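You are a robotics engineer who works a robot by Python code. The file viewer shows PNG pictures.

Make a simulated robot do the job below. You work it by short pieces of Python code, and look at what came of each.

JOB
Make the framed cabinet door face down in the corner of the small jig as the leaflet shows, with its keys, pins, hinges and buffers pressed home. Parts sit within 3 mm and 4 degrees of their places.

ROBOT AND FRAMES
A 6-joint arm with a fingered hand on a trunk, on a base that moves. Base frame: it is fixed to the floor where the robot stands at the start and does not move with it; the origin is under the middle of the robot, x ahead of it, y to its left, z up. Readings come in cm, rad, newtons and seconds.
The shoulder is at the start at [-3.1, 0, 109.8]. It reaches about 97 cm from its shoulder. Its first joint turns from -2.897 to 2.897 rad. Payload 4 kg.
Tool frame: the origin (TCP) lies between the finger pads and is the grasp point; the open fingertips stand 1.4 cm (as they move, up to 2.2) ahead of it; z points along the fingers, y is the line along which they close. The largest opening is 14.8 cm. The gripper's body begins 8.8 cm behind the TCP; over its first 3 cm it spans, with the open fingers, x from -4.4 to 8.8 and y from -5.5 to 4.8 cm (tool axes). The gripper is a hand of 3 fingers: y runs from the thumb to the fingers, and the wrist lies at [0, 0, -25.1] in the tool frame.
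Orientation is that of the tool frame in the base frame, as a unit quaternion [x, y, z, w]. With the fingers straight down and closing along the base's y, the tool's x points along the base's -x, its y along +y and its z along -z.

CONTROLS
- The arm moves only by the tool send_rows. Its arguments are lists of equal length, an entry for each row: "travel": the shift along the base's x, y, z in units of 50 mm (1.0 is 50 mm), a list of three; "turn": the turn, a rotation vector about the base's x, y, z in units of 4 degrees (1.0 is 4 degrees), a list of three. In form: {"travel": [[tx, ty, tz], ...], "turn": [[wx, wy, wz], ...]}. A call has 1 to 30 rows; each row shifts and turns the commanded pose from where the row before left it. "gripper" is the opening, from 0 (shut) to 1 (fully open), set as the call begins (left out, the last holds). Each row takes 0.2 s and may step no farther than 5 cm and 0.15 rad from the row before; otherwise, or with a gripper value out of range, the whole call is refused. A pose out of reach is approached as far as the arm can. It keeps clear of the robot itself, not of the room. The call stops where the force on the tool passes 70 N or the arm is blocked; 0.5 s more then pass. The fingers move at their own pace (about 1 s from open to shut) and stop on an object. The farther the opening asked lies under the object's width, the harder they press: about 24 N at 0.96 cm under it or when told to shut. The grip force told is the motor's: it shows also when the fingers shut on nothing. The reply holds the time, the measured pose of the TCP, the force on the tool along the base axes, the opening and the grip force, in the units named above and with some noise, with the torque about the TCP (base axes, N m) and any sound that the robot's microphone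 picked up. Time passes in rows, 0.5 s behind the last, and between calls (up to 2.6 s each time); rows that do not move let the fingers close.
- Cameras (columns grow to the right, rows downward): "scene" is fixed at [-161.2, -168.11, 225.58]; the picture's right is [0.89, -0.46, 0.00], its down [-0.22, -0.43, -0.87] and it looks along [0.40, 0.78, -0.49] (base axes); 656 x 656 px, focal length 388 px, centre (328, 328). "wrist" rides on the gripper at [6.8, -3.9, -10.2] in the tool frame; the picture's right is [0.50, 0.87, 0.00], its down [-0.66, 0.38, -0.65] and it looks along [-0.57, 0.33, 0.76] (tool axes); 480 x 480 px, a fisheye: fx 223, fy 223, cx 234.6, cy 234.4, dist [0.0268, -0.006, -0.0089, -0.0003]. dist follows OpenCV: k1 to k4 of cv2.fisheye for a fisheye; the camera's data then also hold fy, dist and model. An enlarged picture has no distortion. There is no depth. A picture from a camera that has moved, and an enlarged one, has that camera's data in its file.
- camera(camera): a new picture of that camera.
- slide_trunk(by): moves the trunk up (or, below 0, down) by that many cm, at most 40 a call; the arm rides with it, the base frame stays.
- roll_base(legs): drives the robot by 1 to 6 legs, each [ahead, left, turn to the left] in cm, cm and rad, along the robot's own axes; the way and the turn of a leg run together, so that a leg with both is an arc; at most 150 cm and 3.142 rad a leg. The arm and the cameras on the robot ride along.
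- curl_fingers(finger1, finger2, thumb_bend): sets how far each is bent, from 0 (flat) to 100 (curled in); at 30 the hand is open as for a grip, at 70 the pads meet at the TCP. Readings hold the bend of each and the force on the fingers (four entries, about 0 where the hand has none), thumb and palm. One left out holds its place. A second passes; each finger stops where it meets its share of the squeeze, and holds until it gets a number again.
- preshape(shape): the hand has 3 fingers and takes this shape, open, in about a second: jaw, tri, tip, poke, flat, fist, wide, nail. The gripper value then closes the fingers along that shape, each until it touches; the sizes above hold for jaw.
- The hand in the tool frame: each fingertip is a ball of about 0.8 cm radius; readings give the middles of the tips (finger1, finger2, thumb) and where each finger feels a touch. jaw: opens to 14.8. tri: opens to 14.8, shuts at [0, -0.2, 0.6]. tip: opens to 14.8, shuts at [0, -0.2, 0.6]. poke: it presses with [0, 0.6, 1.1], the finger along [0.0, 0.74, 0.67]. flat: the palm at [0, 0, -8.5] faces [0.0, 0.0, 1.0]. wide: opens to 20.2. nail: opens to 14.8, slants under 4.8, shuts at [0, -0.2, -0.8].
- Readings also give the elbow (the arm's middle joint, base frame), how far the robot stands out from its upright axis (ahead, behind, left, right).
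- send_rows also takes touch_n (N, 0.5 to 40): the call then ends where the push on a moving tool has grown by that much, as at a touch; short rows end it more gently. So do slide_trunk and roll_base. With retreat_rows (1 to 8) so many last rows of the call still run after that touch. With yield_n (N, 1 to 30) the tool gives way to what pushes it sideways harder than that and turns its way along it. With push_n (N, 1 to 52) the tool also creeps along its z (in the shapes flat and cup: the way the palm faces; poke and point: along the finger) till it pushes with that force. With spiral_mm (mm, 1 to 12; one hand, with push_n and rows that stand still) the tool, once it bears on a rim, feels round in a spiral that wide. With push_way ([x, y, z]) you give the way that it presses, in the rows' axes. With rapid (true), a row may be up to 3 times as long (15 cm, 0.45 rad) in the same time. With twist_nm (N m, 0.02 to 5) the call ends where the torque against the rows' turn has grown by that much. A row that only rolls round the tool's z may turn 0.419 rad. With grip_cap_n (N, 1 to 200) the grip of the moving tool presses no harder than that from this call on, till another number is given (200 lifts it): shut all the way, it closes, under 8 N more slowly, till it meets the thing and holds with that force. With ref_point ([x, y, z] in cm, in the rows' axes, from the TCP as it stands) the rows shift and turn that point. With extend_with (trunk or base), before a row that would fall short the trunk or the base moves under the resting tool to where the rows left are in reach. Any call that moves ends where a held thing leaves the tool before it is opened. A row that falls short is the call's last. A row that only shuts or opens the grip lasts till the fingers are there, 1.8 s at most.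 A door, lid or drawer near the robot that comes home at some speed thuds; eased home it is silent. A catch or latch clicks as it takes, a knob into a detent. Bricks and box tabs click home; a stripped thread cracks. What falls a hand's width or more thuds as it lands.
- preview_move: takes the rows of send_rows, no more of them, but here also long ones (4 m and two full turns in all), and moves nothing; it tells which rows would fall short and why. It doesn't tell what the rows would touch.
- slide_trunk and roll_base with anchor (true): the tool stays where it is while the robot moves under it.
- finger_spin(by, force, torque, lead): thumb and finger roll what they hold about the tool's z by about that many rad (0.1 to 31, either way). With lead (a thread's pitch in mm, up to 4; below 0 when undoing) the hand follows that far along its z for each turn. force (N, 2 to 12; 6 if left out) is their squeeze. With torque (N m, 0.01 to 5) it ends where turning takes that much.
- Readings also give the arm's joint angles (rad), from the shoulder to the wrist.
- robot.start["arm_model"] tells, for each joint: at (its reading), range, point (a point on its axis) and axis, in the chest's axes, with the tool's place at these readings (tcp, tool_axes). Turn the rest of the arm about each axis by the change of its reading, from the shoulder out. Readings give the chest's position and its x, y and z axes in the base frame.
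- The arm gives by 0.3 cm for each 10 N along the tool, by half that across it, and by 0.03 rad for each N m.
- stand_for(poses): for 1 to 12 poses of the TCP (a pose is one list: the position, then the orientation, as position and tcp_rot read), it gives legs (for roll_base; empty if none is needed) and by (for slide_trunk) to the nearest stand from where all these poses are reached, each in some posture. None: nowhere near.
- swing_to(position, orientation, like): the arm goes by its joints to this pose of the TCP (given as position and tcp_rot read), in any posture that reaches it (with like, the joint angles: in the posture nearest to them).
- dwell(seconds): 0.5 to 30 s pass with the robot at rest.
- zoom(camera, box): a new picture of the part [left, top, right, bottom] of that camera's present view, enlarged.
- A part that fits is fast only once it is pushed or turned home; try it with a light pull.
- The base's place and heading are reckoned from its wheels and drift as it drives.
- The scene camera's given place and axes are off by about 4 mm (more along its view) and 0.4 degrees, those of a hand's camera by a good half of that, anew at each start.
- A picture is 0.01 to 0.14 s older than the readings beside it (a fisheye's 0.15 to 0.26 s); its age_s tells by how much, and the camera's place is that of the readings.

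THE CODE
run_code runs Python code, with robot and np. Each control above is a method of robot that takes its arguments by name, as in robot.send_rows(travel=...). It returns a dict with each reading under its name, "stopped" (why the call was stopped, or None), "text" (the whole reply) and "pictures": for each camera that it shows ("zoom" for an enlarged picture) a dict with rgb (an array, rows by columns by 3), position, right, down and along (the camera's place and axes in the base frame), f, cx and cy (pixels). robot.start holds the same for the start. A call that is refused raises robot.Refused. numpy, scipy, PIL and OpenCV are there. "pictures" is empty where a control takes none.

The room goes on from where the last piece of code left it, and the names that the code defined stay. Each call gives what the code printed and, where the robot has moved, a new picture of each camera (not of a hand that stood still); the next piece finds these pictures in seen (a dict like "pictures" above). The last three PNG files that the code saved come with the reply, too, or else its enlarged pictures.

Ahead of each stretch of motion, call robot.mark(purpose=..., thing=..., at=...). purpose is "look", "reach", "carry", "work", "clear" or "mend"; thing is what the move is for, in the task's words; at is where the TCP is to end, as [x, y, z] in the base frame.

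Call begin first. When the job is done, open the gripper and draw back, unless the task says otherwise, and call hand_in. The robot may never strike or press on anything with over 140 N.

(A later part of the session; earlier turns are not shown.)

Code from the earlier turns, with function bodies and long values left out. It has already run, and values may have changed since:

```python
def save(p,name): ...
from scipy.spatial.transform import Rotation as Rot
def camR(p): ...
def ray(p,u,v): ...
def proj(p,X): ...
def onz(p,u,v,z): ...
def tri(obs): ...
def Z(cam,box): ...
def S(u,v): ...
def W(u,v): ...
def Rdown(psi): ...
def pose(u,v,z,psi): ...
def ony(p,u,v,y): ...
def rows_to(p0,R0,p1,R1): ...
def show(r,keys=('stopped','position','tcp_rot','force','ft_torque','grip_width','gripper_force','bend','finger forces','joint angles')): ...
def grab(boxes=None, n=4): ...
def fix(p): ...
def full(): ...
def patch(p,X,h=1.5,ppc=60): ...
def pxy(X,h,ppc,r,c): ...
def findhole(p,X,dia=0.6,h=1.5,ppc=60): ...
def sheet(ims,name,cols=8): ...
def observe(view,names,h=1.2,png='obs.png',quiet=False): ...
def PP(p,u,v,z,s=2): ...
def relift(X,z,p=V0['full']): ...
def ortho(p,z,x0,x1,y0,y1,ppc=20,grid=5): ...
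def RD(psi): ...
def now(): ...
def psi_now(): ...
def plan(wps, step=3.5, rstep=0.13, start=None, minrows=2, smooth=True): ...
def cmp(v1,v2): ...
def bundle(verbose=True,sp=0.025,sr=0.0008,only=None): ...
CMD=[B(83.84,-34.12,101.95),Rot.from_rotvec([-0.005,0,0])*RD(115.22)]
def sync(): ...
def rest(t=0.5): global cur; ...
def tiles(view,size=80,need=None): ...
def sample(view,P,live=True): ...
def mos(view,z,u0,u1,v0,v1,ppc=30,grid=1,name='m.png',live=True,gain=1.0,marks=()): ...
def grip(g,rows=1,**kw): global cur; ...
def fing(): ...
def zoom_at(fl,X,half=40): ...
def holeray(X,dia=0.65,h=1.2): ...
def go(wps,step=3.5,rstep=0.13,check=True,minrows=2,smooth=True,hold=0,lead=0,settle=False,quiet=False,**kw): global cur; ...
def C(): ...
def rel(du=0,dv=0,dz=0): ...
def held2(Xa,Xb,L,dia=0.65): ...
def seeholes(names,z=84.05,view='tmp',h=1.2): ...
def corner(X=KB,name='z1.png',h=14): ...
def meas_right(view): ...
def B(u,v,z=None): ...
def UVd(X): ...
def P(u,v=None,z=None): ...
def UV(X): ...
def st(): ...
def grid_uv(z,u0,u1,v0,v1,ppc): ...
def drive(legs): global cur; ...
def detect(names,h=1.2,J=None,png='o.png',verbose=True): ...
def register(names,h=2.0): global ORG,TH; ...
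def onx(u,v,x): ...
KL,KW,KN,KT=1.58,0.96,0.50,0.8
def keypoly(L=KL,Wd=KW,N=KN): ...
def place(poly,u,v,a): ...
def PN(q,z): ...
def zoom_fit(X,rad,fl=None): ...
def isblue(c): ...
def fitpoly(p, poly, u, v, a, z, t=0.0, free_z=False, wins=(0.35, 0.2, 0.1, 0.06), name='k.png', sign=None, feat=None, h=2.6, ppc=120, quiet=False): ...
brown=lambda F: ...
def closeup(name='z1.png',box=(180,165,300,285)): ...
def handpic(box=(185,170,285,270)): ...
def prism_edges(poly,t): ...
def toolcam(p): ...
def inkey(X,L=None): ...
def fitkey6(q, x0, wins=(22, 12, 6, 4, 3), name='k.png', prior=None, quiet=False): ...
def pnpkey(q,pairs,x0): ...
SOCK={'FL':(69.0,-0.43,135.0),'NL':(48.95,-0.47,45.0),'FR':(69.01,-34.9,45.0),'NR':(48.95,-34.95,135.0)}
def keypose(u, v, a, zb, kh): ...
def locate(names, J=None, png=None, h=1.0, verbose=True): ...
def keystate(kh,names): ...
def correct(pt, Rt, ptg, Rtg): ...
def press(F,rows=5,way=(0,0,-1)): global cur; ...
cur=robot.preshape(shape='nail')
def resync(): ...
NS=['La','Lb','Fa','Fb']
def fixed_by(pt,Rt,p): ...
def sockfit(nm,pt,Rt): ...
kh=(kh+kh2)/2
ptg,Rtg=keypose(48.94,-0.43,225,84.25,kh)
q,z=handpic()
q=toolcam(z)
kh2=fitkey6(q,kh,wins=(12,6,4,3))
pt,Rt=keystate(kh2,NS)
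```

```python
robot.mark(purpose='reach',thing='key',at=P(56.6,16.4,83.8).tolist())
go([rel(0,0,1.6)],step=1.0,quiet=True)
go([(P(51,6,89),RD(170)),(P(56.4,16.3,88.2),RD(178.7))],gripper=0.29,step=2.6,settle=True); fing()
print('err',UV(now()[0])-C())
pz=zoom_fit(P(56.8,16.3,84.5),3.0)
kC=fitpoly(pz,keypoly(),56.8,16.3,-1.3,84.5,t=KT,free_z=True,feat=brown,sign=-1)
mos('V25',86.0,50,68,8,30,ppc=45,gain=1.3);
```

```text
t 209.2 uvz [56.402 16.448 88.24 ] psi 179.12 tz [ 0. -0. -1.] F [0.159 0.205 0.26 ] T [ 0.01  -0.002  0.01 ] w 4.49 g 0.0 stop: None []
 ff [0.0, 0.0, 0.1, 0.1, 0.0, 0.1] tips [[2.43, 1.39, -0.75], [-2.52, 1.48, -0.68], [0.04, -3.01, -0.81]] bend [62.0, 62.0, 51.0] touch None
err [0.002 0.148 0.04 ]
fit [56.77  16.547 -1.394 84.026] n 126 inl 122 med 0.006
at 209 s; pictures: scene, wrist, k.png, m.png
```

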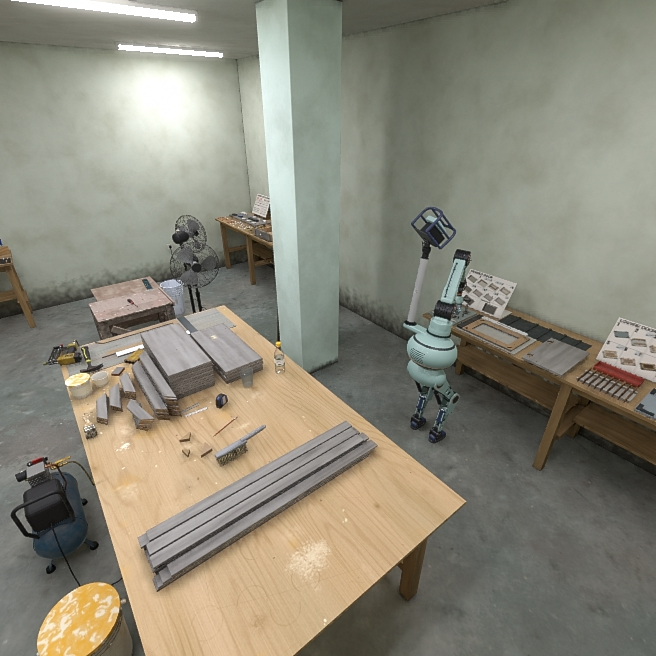

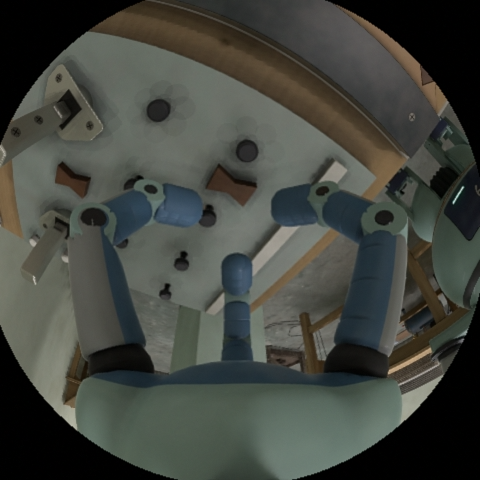

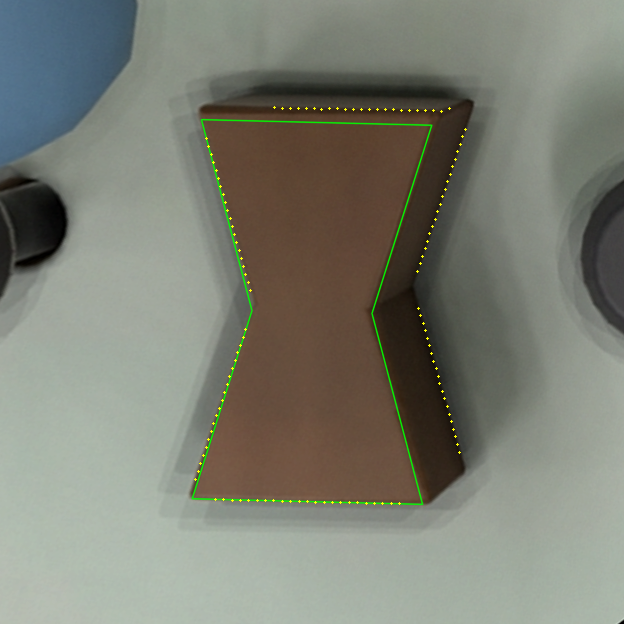

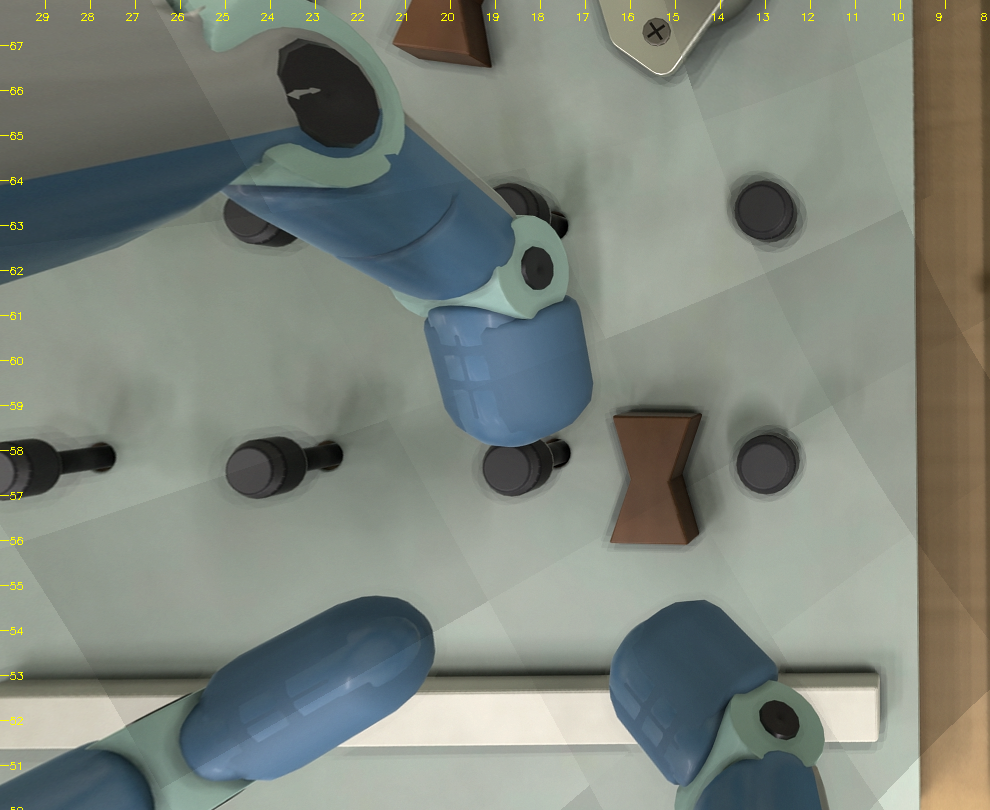

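```python
resync()
go([(P(56.55,16.3,84.6),RD(178.5))],step=1.2,touch_n=3,quiet=True)
if not cur['stopped']: go([(P(56.55,16.3,83.2),RD(178.5))],step=0.2,touch_n=2)
fing(); closeup(box=(150,140,330,320))
```

```text
t 213.1 uvz [56.59  16.363 83.71 ] psi 178.64 tz [-0.003  0.    -1.   ] F [0.285 0.457 0.2  ] T [ 0.033  0.014 -0.03 ] w 4.18 g 0.0 stop: stopped in row 7: the force on the tool changed by as much as was asked; the commanded pose now lies on the row's line, as far along as the tool got []
 ff [0.4, 0.1, 0.0, 0.0, 0.0, 0.1] tips [[2.64, 1.34, -0.79], [-2.62, 1.41, -0.77], [0.04, -3.01, -0.81]] bend [62.0, 62.0, 51.0] touch [[2.13, 1.37, -0.06], None, None]
at 213 s; pictures: scene, wrist, z1.png
```

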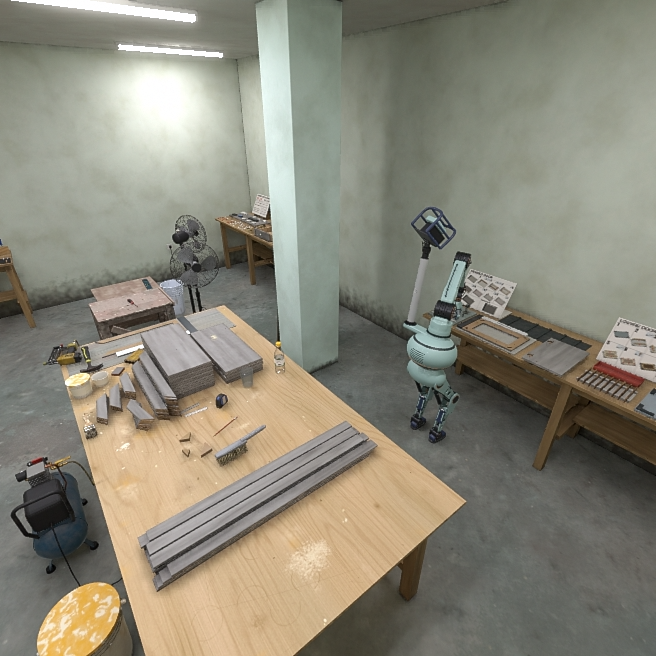

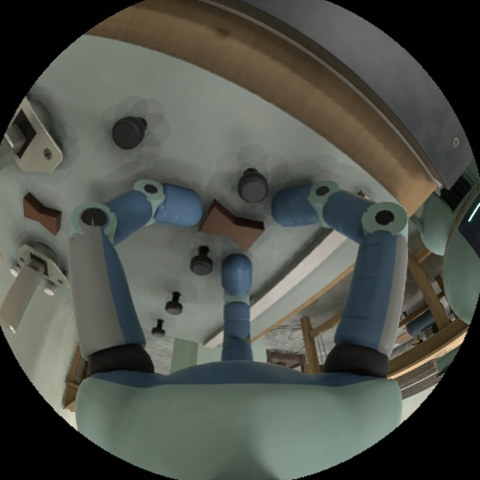

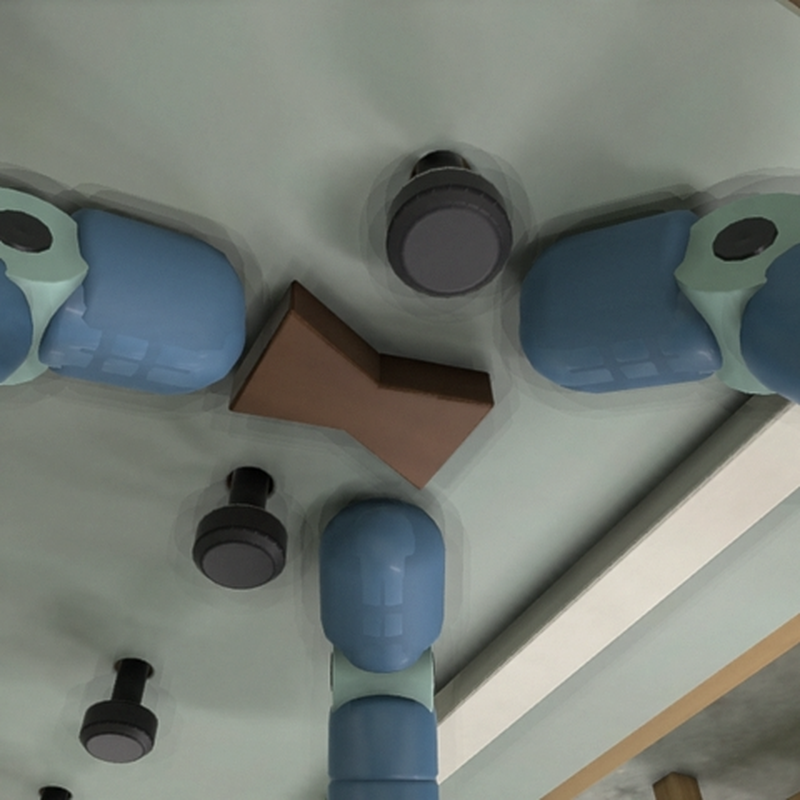

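```python
grip(0.0,rows=7,grip_cap_n=5); fing(); closeup()
```

```text
t 215.8 uvz [56.59  16.363 83.7  ] psi 178.64 tz [-0.003  0.    -1.   ] F [0.101 0.053 0.29 ] T [ 0.02  -0.004  0.01 ] w 1.19 g 5.4 stop: None []
 ff [5.8, 5.6, 0.0, 0.0, 2.3, 0.0] tips [[1.04, 0.59, -0.85], [-1.2, 0.59, -0.79], [0.01, -1.53, -0.83]] bend [72.0, 72.0, 59.0]
 ff [5.8, 5.6, 0.0, 0.0, 2.3, 0.0] tips [[1.04, 0.59, -0.85], [-1.2, 0.59, -0.79], [0.01, -1.53, -0.83]] bend [72.0, 72.0, 59.0] touch [[0.52, 0.49, -0.71], [-0.58, 0.51, -0.7], [-0.04, -0.9, -0.81]]
at 216 s; pictures: scene, wrist, z1.png
```

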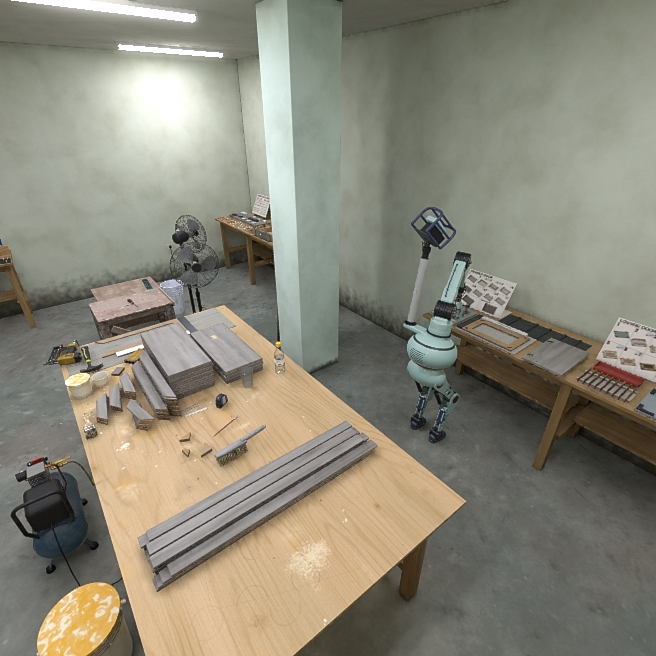

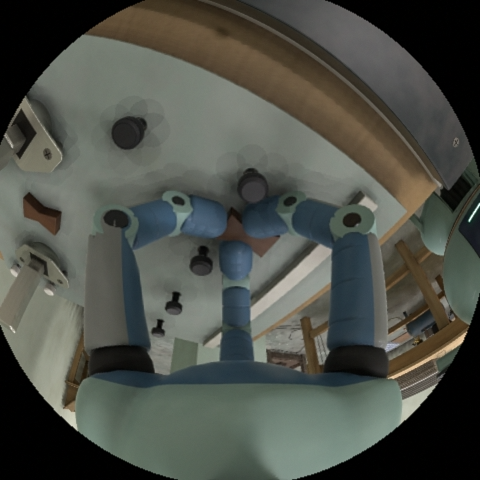

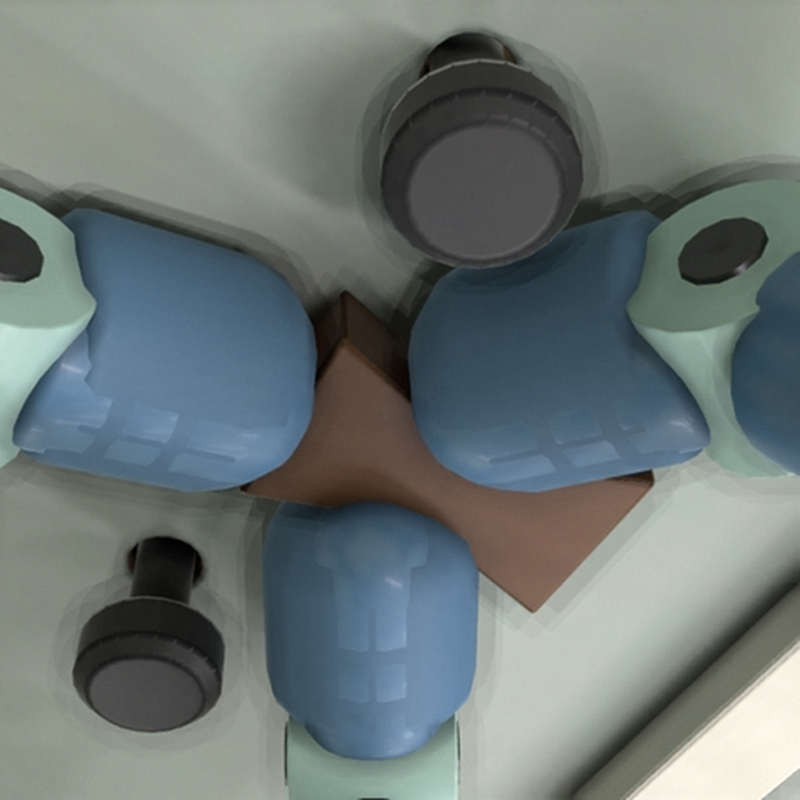

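```python
q,z=handpic(); q=toolcam(z); kh=fitkey6(q,np.r_[0,0.7,-0.8,0,0,-np.pi/2],name=None)
robot.mark(purpose='carry',thing='key',at=P(69,-34.9,84.1).tolist())
go([rel(0,0,3.2)],step=0.8,quiet=True); fing()
pt,Rt=keypose(69.01,-34.9,225,87.4,kh); print(UV(pt))
go([(P(57.5,11,89),RD(168)),(P(64,-15,90),RD(100)),(pt,Rt)],step=3.2,rstep=0.14,settle=True); fing()
q,z=handpic(); q=toolcam(z); kh2=fitkey6(q,kh,wins=(22,12,6,4,3))
NS=['Ra','Rb','Bb','fR','Fb']
pt,Rt=keystate(kh2,NS); sk=sockfit('FR',pt,Rt)
```

```text
key in hand [-0.833  1.255  0.011] rot deg [ -3.46   -2.866 -90.797] n 133 inl 85
 ff [5.8, 5.7, 0.0, 0.1, 2.3, 0.0] tips [[1.04, 0.59, -0.85], [-1.2, 0.59, -0.79], [0.01, -1.53, -0.83]] bend [72.0, 72.0, 59.0] touch [[0.5, 0.59, -0.71], [-0.64, 0.43, -0.65], [-0.08, -0.88, -0.8]]
[ 67.531 -35.174  88.293]
t 222.1 uvz [ 67.377 -35.195  88.37 ] psi 44.69 tz [-0.042 -0.055 -0.998] F [ 0.033 -0.158 -0.21 ] T [ 0.015  0.028 -0.03 ] w 1.25 g 4.6 stop: None []
 ff [6.3, 6.6, 0.0, 0.0, 1.4, 0.1] tips [[1.04, 0.59, -0.85], [-1.11, 0.62, -0.82], [-0.02, -1.63, -0.93]] bend [72.0, 72.0, 59.0] touch [[0.54, 0.55, -0.73], [-0.54, 0.53, -0.75], [-0.01, -0.96, -0.83]]
key in hand [-0.157  0.718 -0.906] rot deg [ -3.308  -3.    -90.602] n 129 inl 89
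located on ['Ra', 'Rb', 'Bb'] true-read [ 0.083  0.063 -0.112] true-cmd [-0.071  0.042 -0.035] rot [-0.091  0.061  0.472] res 0.005
key underside at [ 68.122 -34.693  88.311] axis 45.28 tilt [ 0.065 -0.231]
fit [ 69.037 -34.847  44.673  84.08 ] n 65 inl 54 med 0.005
at 222 s; pictures: scene, wrist, k.png, s.png
```

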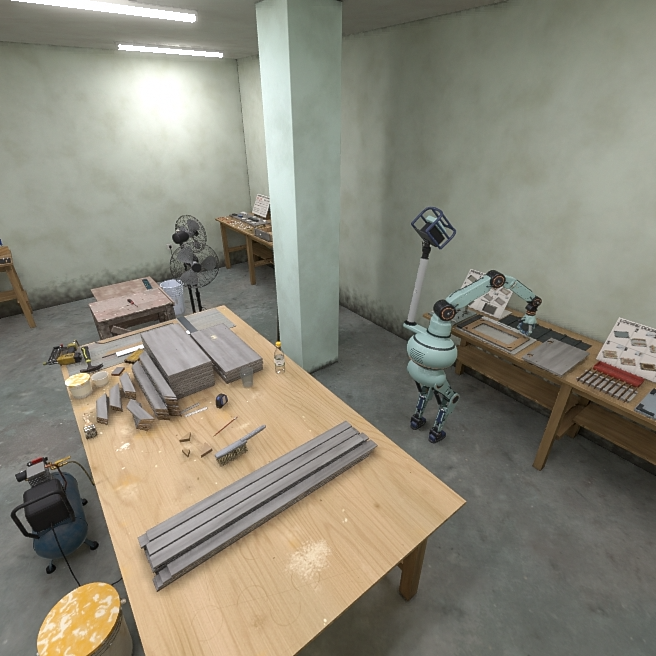

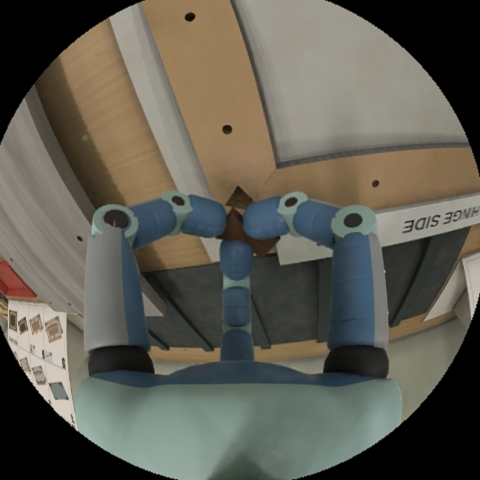

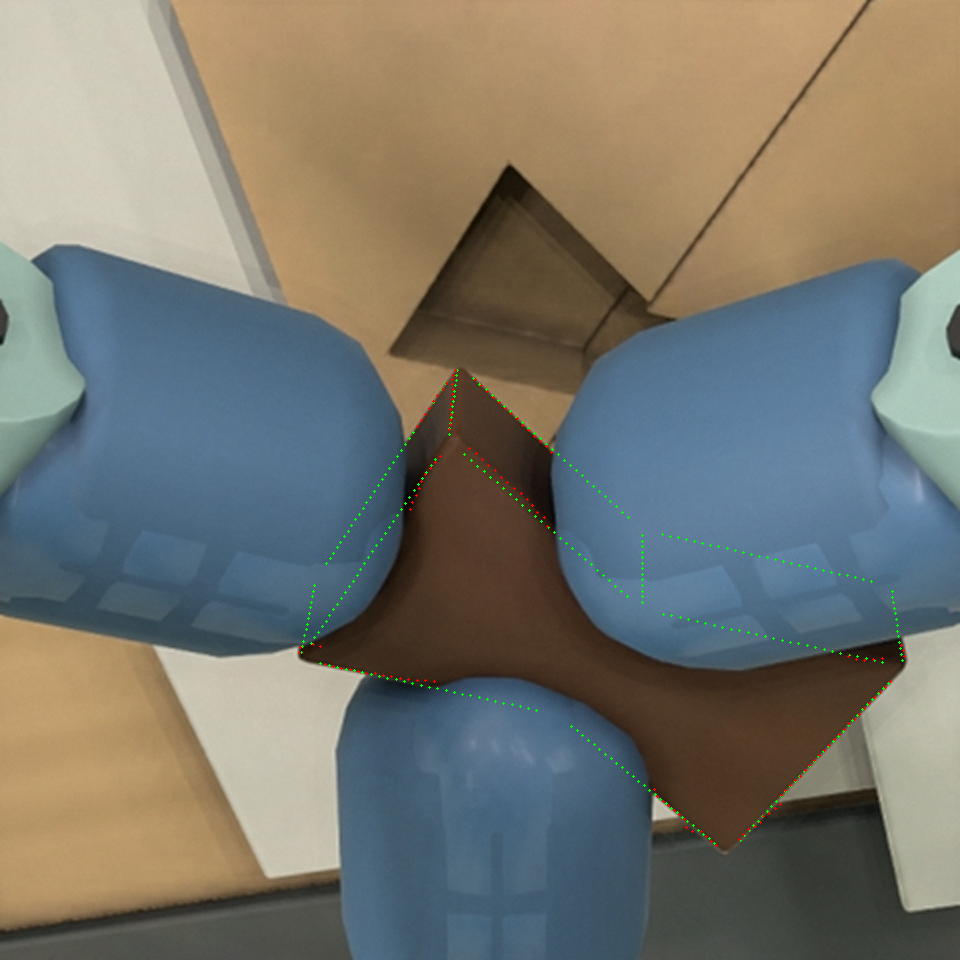

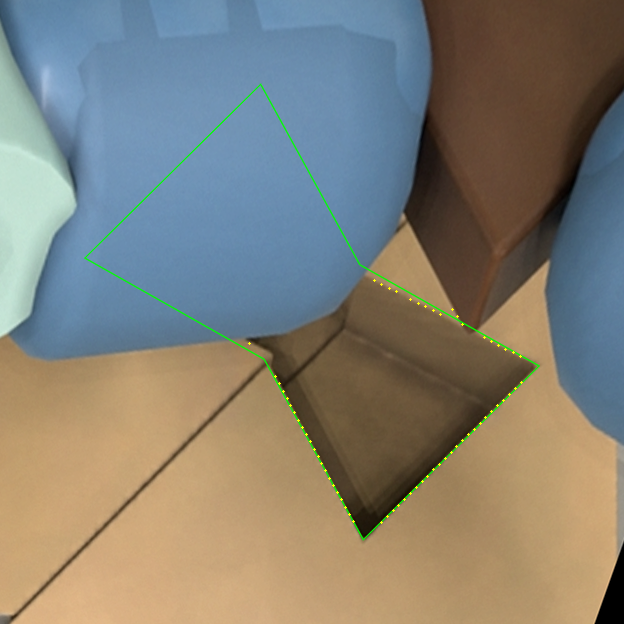

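```python
kh=kh2; SOCK['FR']=(69.02,-34.87,45.0)
def lower_key(nm,a,kh,pt,Rt,NS):
    u,v,_=SOCK[nm]
    ptg,Rtg=keypose(u,v,a,84.5,kh)
    go([correct(pt,Rt,ptg,Rtg)],step=0.9,touch_n=2.5,settle=True); fing()
    q,z=handpic(); q=toolcam(z); k2=fitkey6(q,kh,wins=(12,6,4,3))
    pt,Rt=keystate(k2,NS); return k2,pt,Rt
def seat_key(nm,a,kh,pt,Rt,NS):
    u,v,_=SOCK[nm]
    ptg,Rtg=keypose(u,v,a,84.25,kh)
    go([correct(pt,Rt,ptg,Rtg)],step=0.15,touch_n=2,quiet=True)
    if not cur['stopped']: go([rel(0,0,-0.45)],step=0.1,touch_n=2,settle=True)
    else: rest(); st()
    fing(); q,z=handpic(); q=toolcam(z); k2=fitkey6(q,kh,wins=(12,6,4,3))
    pt,Rt=keystate(k2,NS); closeup(); return k2,pt,Rt
kh2,pt,Rt=lower_key('FR',225,kh,pt,Rt,NS)
```

```text
t 224.6 uvz [ 68.448 -35.396  84.49 ] psi 44.08 tz [-0.043 -0.054 -0.998] F [-0.052  0.05  -0.28 ] T [ 0.019  0.047 -0.01 ] w 1.25 g 5.0 stop: None []
 ff [5.9, 6.7, 0.0, 0.0, 1.2, 0.1] tips [[1.04, 0.59, -0.85], [-1.11, 0.62, -0.82], [-0.02, -1.63, -0.93]] bend [72.0, 72.0, 59.0] touch [[0.51, 0.53, -0.71], [-0.64, 0.54, -0.61], [-0.03, -0.85, -0.9]]
key in hand [-0.135  0.717 -0.907] rot deg [ -1.597  -3.631 -90.354] n 126 inl 80
located on ['Ra', 'Bb'] true-read [-0.031  0.166 -0.101] true-cmd [-0.01   0.117 -0.091] rot [-0.275  0.036  0.277] res 0.004
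key underside at [ 69.075 -34.803  84.444] axis 44.59 tilt [ 0.584 -1.733]
at 225 s; pictures: scene, wrist, k.png
```

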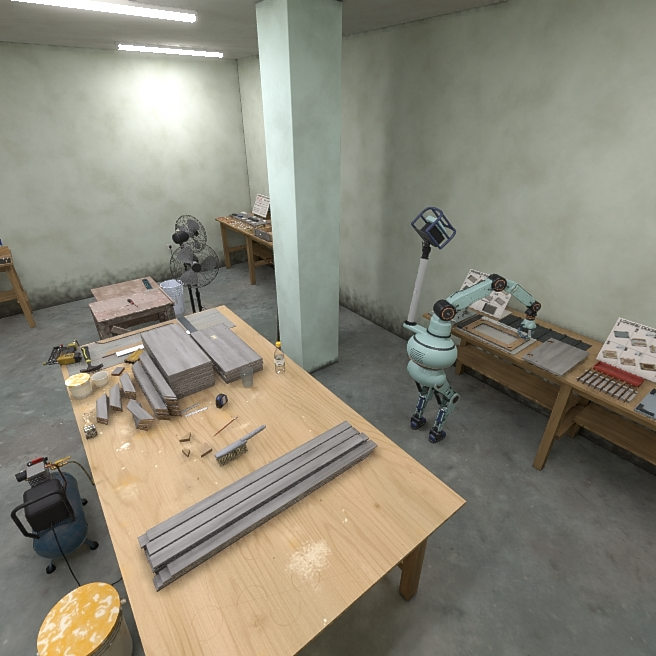

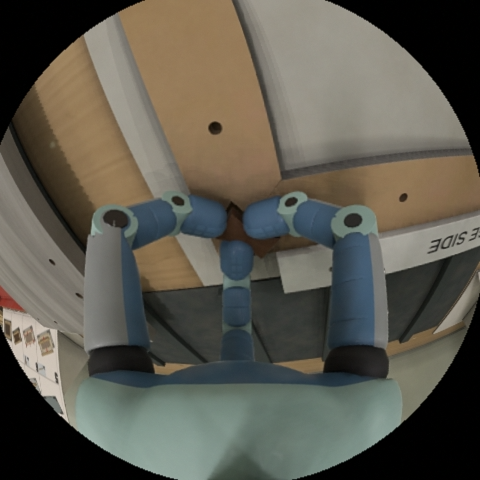

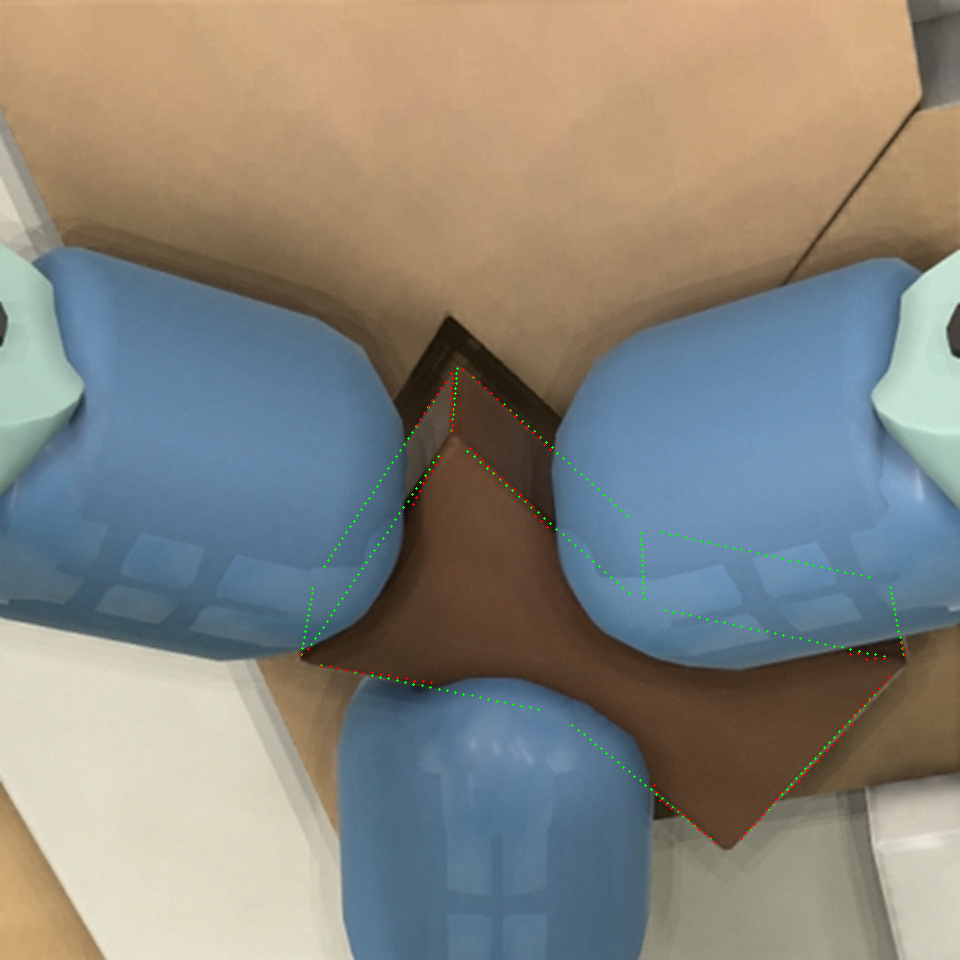

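```python
q,z=handpic(); q=toolcam(z)
kh=fitkey6(q,np.r_[-0.14,0.72,-0.9,np.radians([-1,-1.5,-90.4])],wins=(8,5,3),prior=[1,1,0.5,0.002,0.002,0.3],name=None)
kh2,pt,Rt=seat_key('FR',225,kh,pt,Rt,NS)
```

```text
key in hand [-0.124  0.714 -0.921] rot deg [ -1.05   -3.593 -90.151] n 127 inl 84
t 228.1 uvz [ 68.297 -35.39   84.02 ] psi 44.64 tz [-0.051 -0.011 -0.999] F [ 0.291 -0.133  0.4  ] T [-0.021 -0.006  0.01 ] w 1.26 g 4.8 stop: stopped in row 7: the force on the tool changed by as much as was asked; the commanded pose now lies on the row's line, as far along as the tool got []
 ff [5.9, 7.5, 0.0, 0.0, 1.4, 0.0] tips [[1.04, 0.59, -0.85], [-1.11, 0.62, -0.82], [-0.02, -1.63, -0.93]] bend [72.0, 73.0, 59.0] touch [[0.65, 0.51, -0.76], [-0.59, 0.51, -0.66], [0.01, -0.86, -0.84]]
key in hand [-0.124  0.71  -0.916] rot deg [ -1.245  -3.551 -89.625] n 127 inl 83
located on ['Ra', 'Bb'] true-read [ 0.061  0.088 -0.07 ] true-cmd [-0.028  0.116 -0.07 ] rot [ 0.039 -0.042  0.164] res 0.007
key underside at [ 68.999 -34.874  84.028] axis 44.35 tilt [0.035 0.475]
at 228 s; pictures: scene, wrist, k.png, z1.png
```

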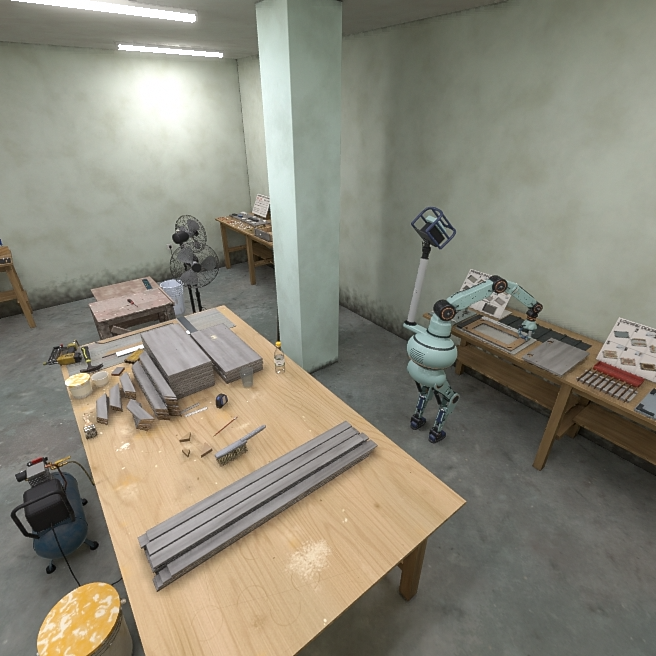

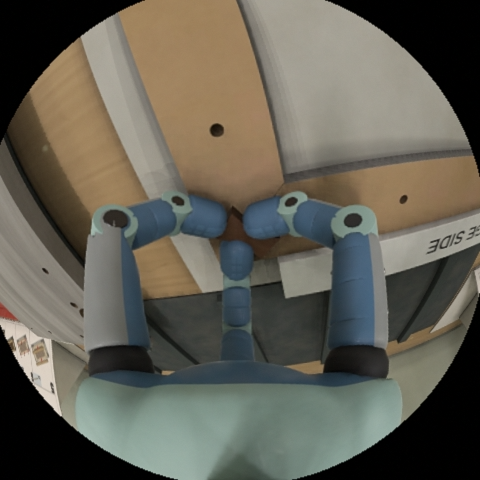

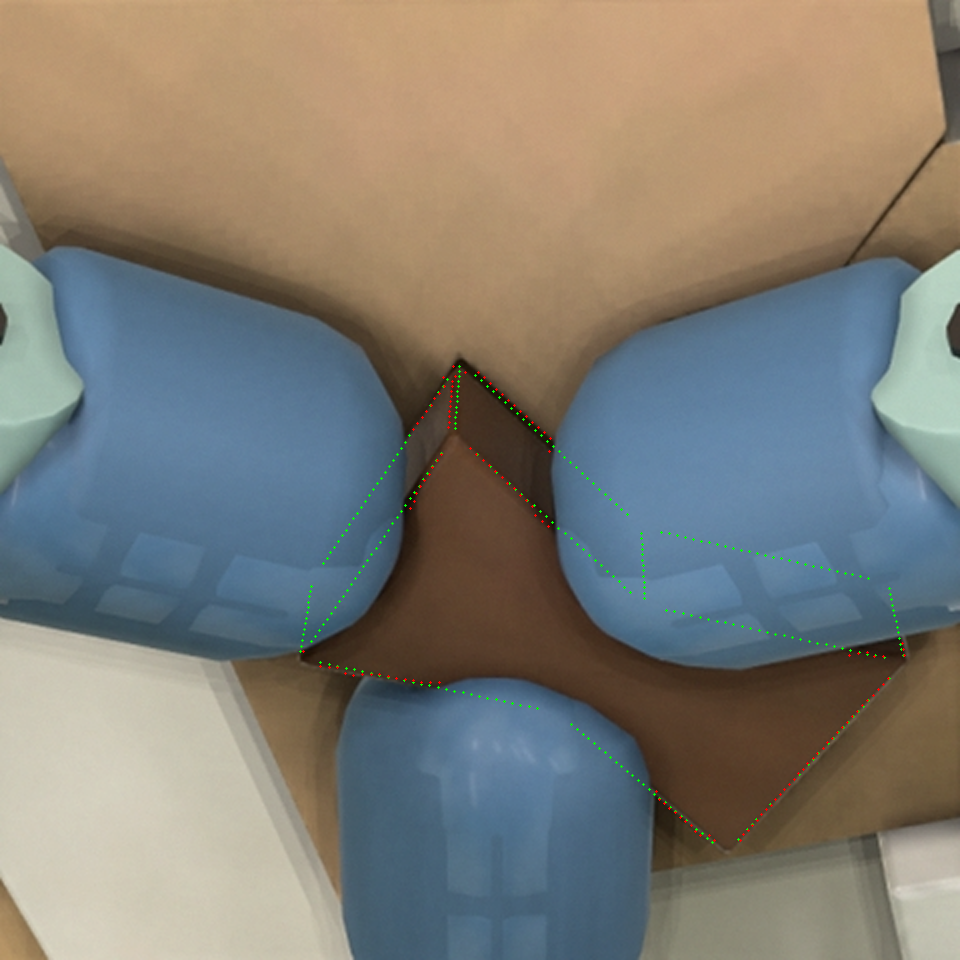

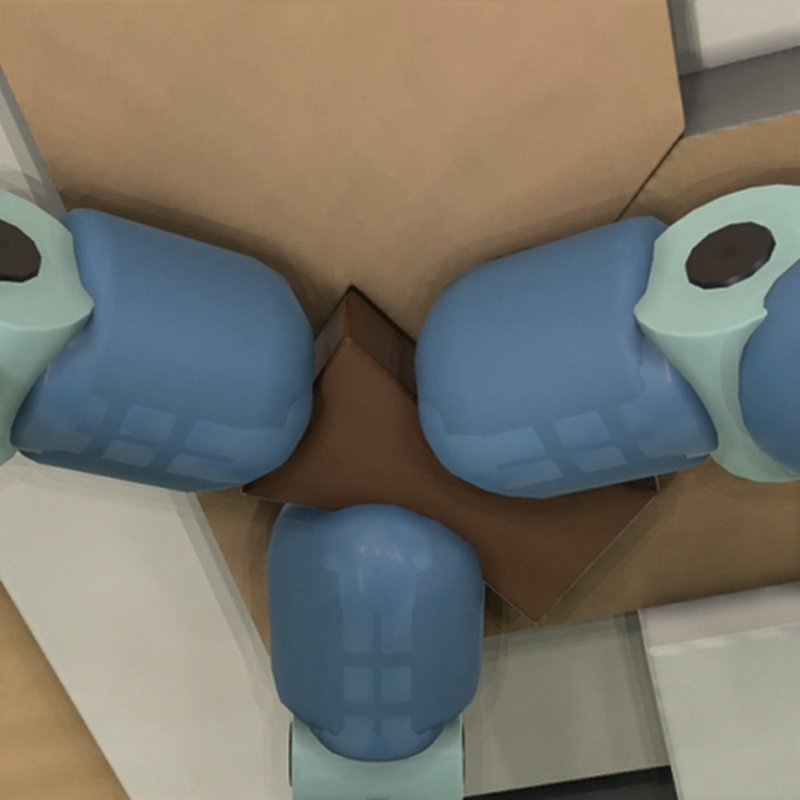

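```python
grip(0.16); rest(); fing(); closeup()
```

```text
t 229.1 uvz [ 68.297 -35.39   84.02 ] psi 44.64 tz [-0.051 -0.011 -0.999] F [-0.104 -0.012  0.86 ] T [ 0.01  -0.002 -0.01 ] w 2.14 g 0.0 stop: None []
 ff [0.2, 0.3, 0.1, 0.1, 0.0, 0.1] tips [[1.62, 0.86, -0.72], [-1.62, 0.92, -0.9], [0.0, -1.89, -0.87]] bend [70.0, 70.0, 57.0]
 ff [0.0, 1.1, 0.0, 0.1, 0.1, 0.1] tips [[1.62, 0.86, -0.72], [-1.62, 0.92, -0.9], [0.0, -1.89, -0.87]] bend [70.0, 70.0, 57.0] touch [None, [-1.61, 0.91, -0.06], None]
at 230 s; pictures: scene, wrist, z1.png
```

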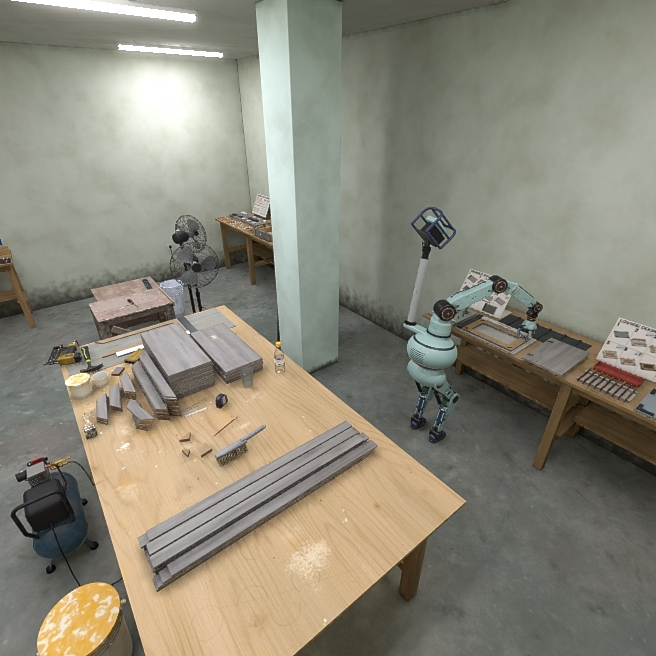

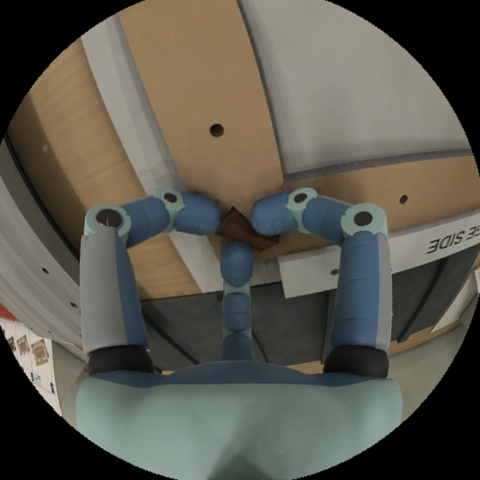

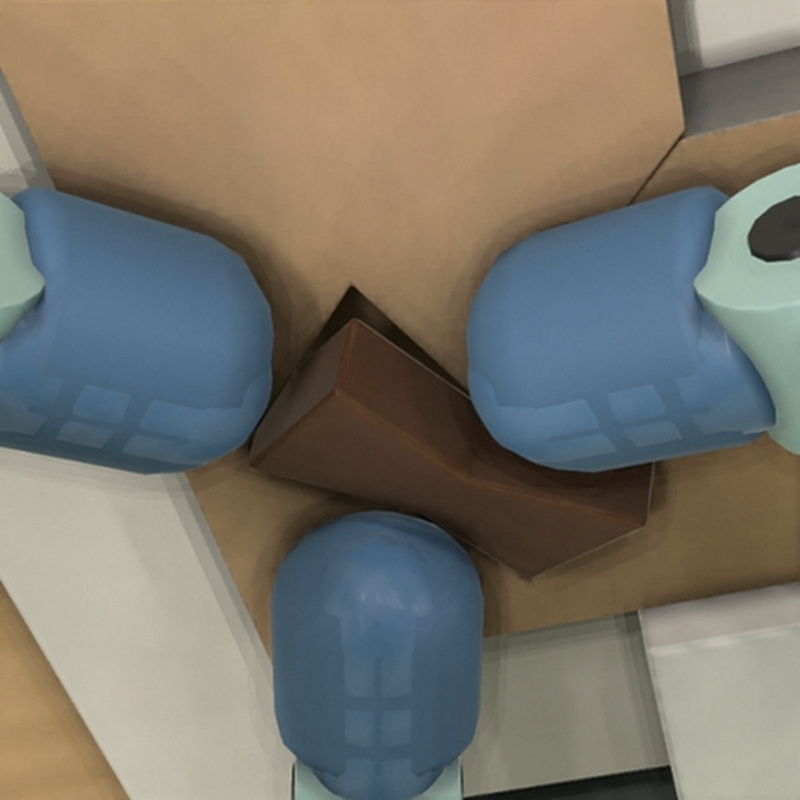

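```python
z=Z('wrist',[180,165,300,285]); q=toolcam(z)
x=pnpkey(q,[((KL,KW,0),(202,231)),((KL,KW,KT),(213,191)),((KL,-KW,0),(150,279)),((-KL,KW,0),(386,314)),((-KL,-KW,0),(320,348))],[-0.3,0.7,-0.6,0,0,-1.5])
kx=fitkey6(q,x,wins=(6,4,3))
pt,Rt=locate(NS)
def keyworld(kx,pt,Rt):
    Rk=Rt*Rot.from_rotvec(kx[3:]); c=pt+Rt.apply(kx[:3]); u,v,a=SOCK[CURS]; a=np.radians(a)
    for zz in (0,KT):
        for qq in keypoly(KL,KW,KN):
            X=UV(c+Rk.apply([qq[0],qq[1],zz])); d=X[:2]-[u,v]; print('key',qq,zz,'-> along %.2f across %.2f height %.2f'%(d@[np.cos(a),np.sin(a)],d@[-np.sin(a),np.cos(a)],X[2]-84.08))
CURS='FR'; keyworld(kx,pt,Rt)
```

```text
[-0.475  0.905 -0.513] [-19.527  18.409 -90.174] 3.755951918401962
key in hand [-0.445  0.892 -0.541] rot deg [-17.573  18.232 -89.877] n 266 inl 153
located on ['Ra', 'Bb', 'fR'] true-read [ 0.054  0.084 -0.098] true-cmd [-0.035  0.112 -0.098] rot [0.117 0.036 0.116] res 0.011
key [1.58 0.96] 0 -> along -1.44 across 0.54 height 0.80
key [0.  0.5] 0 -> along 0.13 across 0.15 height 0.53
key [-1.58  0.96] 0 -> along 1.72 across 0.60 height 0.65
key [-1.58 -0.96] 0 -> along 1.70 across -1.15 height -0.15
key [ 0.  -0.5] 0 -> along 0.13 across -0.76 height 0.12
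key [ 1.58 -0.96] 0 -> along -1.45 across -1.20 height 0.00
key [1.58 0.96] 0.8 -> along -1.48 across 0.88 height 0.08
key [0.  0.5] 0.8 -> along 0.09 across 0.49 height -0.19
key [-1.58  0.96] 0.8 -> along 1.67 across 0.93 height -0.08
key [-1.58 -0.96] 0.8 -> along 1.66 across -0.81 height -0.88
key [ 0.  -0.5] 0.8 -> along 0.09 across -0.42 height -0.61
key [ 1.58 -0.96] 0.8 -> along -1.49 across -0.87 height -0.72
at 230 s; pictures: k.png
```

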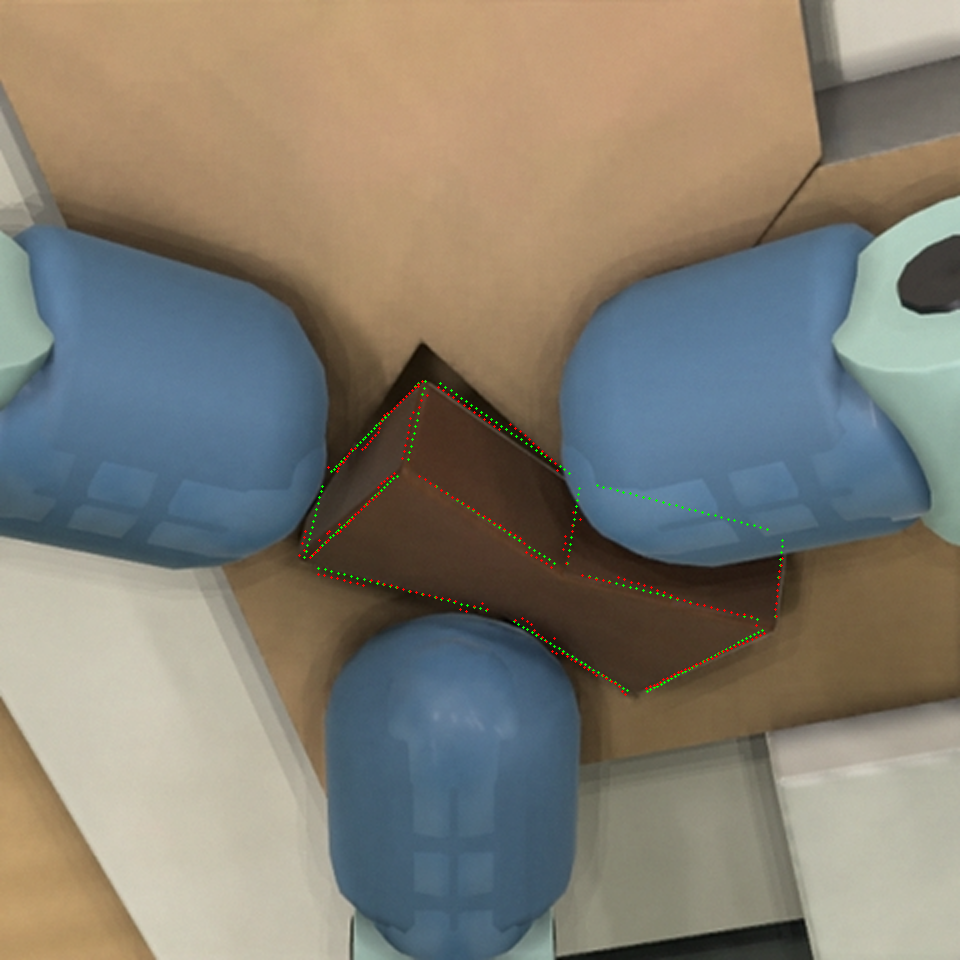

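```python
robot.mark(purpose='mend',thing='key',at=P(69.6,-36,84.1).tolist())
u,v,a=SOCK['FR']; al=np.array([np.cos(np.pi/4),np.sin(np.pi/4)]); ac=np.array([-al[1],al[0]])
t2=np.array([u,v])+0.05*al+0.5*ac
Rn=RD(45); f1=np.array([1.6,0.88,0.0])
tgt=P(t2[0],t2[1],84.08+1.15)-Rn.apply(f1)
go([rel(0,0,1.15)],step=0.6,quiet=True)
go([(CMD[0]+(tgt-(pt+[0,0,1.15])),Rn)],step=0.6,quiet=True)
go([rel(0,0,-1.25)],step=0.1,touch_n=3,settle=True); fing(); closeup()
```

```text
t 234.6 uvz [ 69.266 -36.223  84.7  ] psi 45.07 tz [-0.001  0.003 -1.   ] F [0.172 0.051 2.42 ] T [0.051 0.001 0.03 ] w 2.34 g 0.0 stop: stopped in row 10: the force on the tool changed by as much as was asked; the commanded pose now lies on the row's line, as far along as the tool got []
 ff [2.3, 0.0, 0.1, 0.0, 0.0, 0.1] tips [[1.72, 0.98, -0.8], [-1.7, 0.98, -0.75], [0.0, -1.89, -0.87]] bend [69.0, 69.0, 57.0] touch [[1.57, 0.66, -0.09], None, None]
at 235 s; pictures: scene, wrist, z1.png
```

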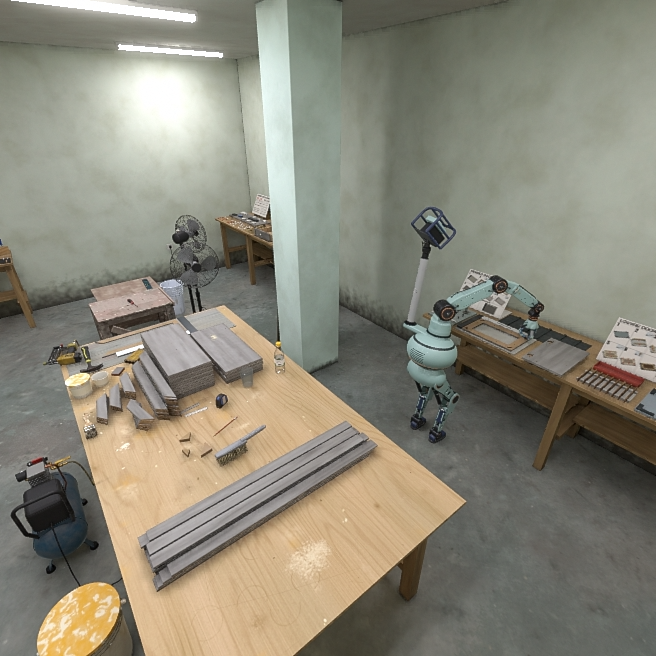

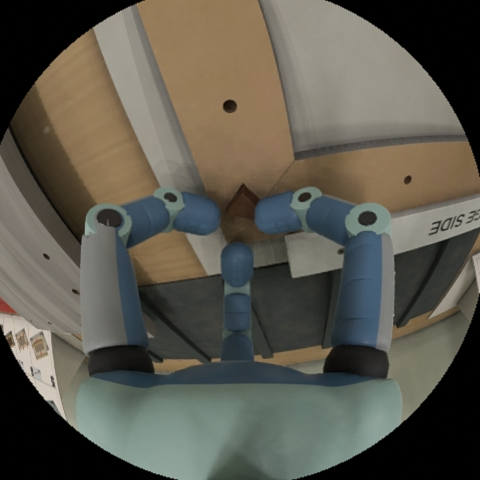

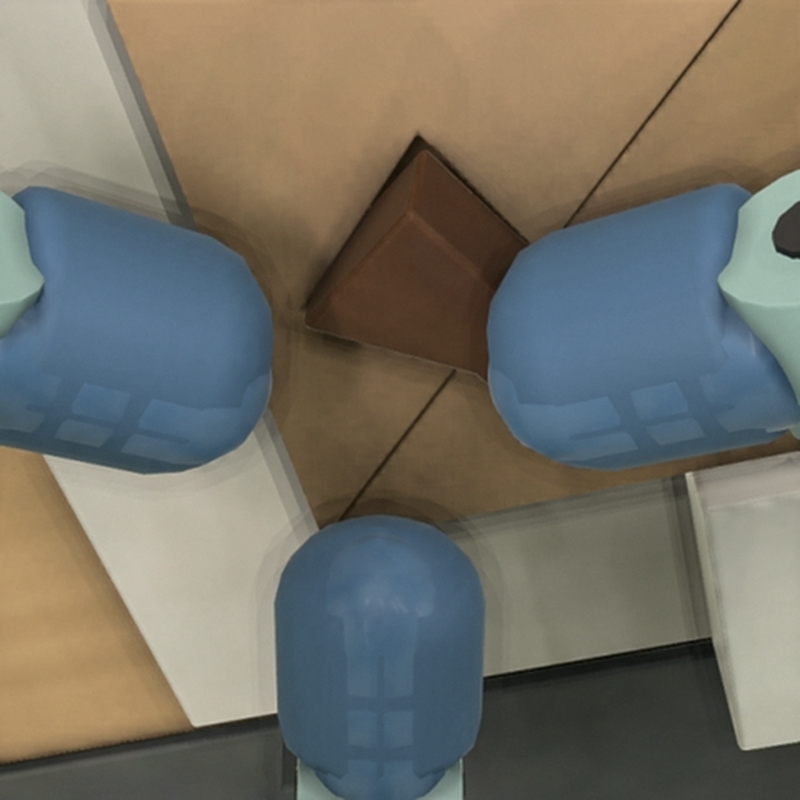

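```python
z=Z('wrist',[185,150,295,260]); q=toolcam(z); pt,Rt=locate(NS)
Rk0=(RD(44.64).inv()*Rt).inv()
kx2=fitkey6(q,np.r_[1.05,0.85,0.1,kx[3:]],wins=(25,14,8,4,3)); keyworld(kx2,pt,Rt)
go([rel(-0.16,-0.16,0)],step=0.05,push_n=4,push_way=[0,0,-1],hold=2); fing(); rest(); st(); closeup()
```

```text
located on ['Ra', 'Bb'] true-read [-0.028  0.099 -0.012] true-cmd [-0.008  0.223  0.018] rot [-0.033  0.173  0.104] res 0.001
key in hand [0.872 0.571 0.001] rot deg [-22.313  -3.663 -90.246] n 171 inl 110
key [1.58 0.96] 0 -> along -1.73 across 0.78 height 0.36
key [0.  0.5] 0 -> along -0.19 across 0.32 height 0.71
key [-1.58  0.96] 0 -> along 1.30 across 0.76 height 1.25
key [-1.58 -0.96] 0 -> along 1.40 across -1.12 height 0.86
key [ 0.  -0.5] 0 -> along -0.14 across -0.66 height 0.51
key [ 1.58 -0.96] 0 -> along -1.63 across -1.10 height -0.03
key [1.58 0.96] 0.8 -> along -1.51 across 0.95 height -0.40
key [0.  0.5] 0.8 -> along 0.03 across 0.49 height -0.04
key [-1.58  0.96] 0.8 -> along 1.52 across 0.93 height 0.50
key [-1.58 -0.96] 0.8 -> along 1.62 across -0.95 height 0.11
key [ 0.  -0.5] 0.8 -> along 0.08 across -0.49 height -0.24
key [ 1.58 -0.96] 0.8 -> along -1.41 across -0.93 height -0.78
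t 237.2 uvz [ 69.021 -36.342  83.92 ] psi 45.07 tz [-0.001  0.003 -1.   ] F [ 0.215 -0.333  0.57 ] T [ 0.005  0.03  -0.01 ] w 2.36 g 0.0 stop: None []
 ff [0.5, 0.1, 0.0, 0.0, 0.0, 0.0] tips [[1.81, 1.02, -0.82], [-1.7, 0.98, -0.75], [0.0, -1.89, -0.87]] bend [69.0, 69.0, 57.0] touch [[1.75, 0.96, 0.0], None, None]
t 237.7 uvz [ 69.01 -36.35  83.92] psi 45.07 tz [-0.001  0.003 -1.   ] F [ 0.24  -0.246  0.76 ] T [ 0.031  0.005 -0.01 ] w 2.36 g 0.1 stop: None []
at 238 s; pictures: scene, wrist, k.png, z1.png
```

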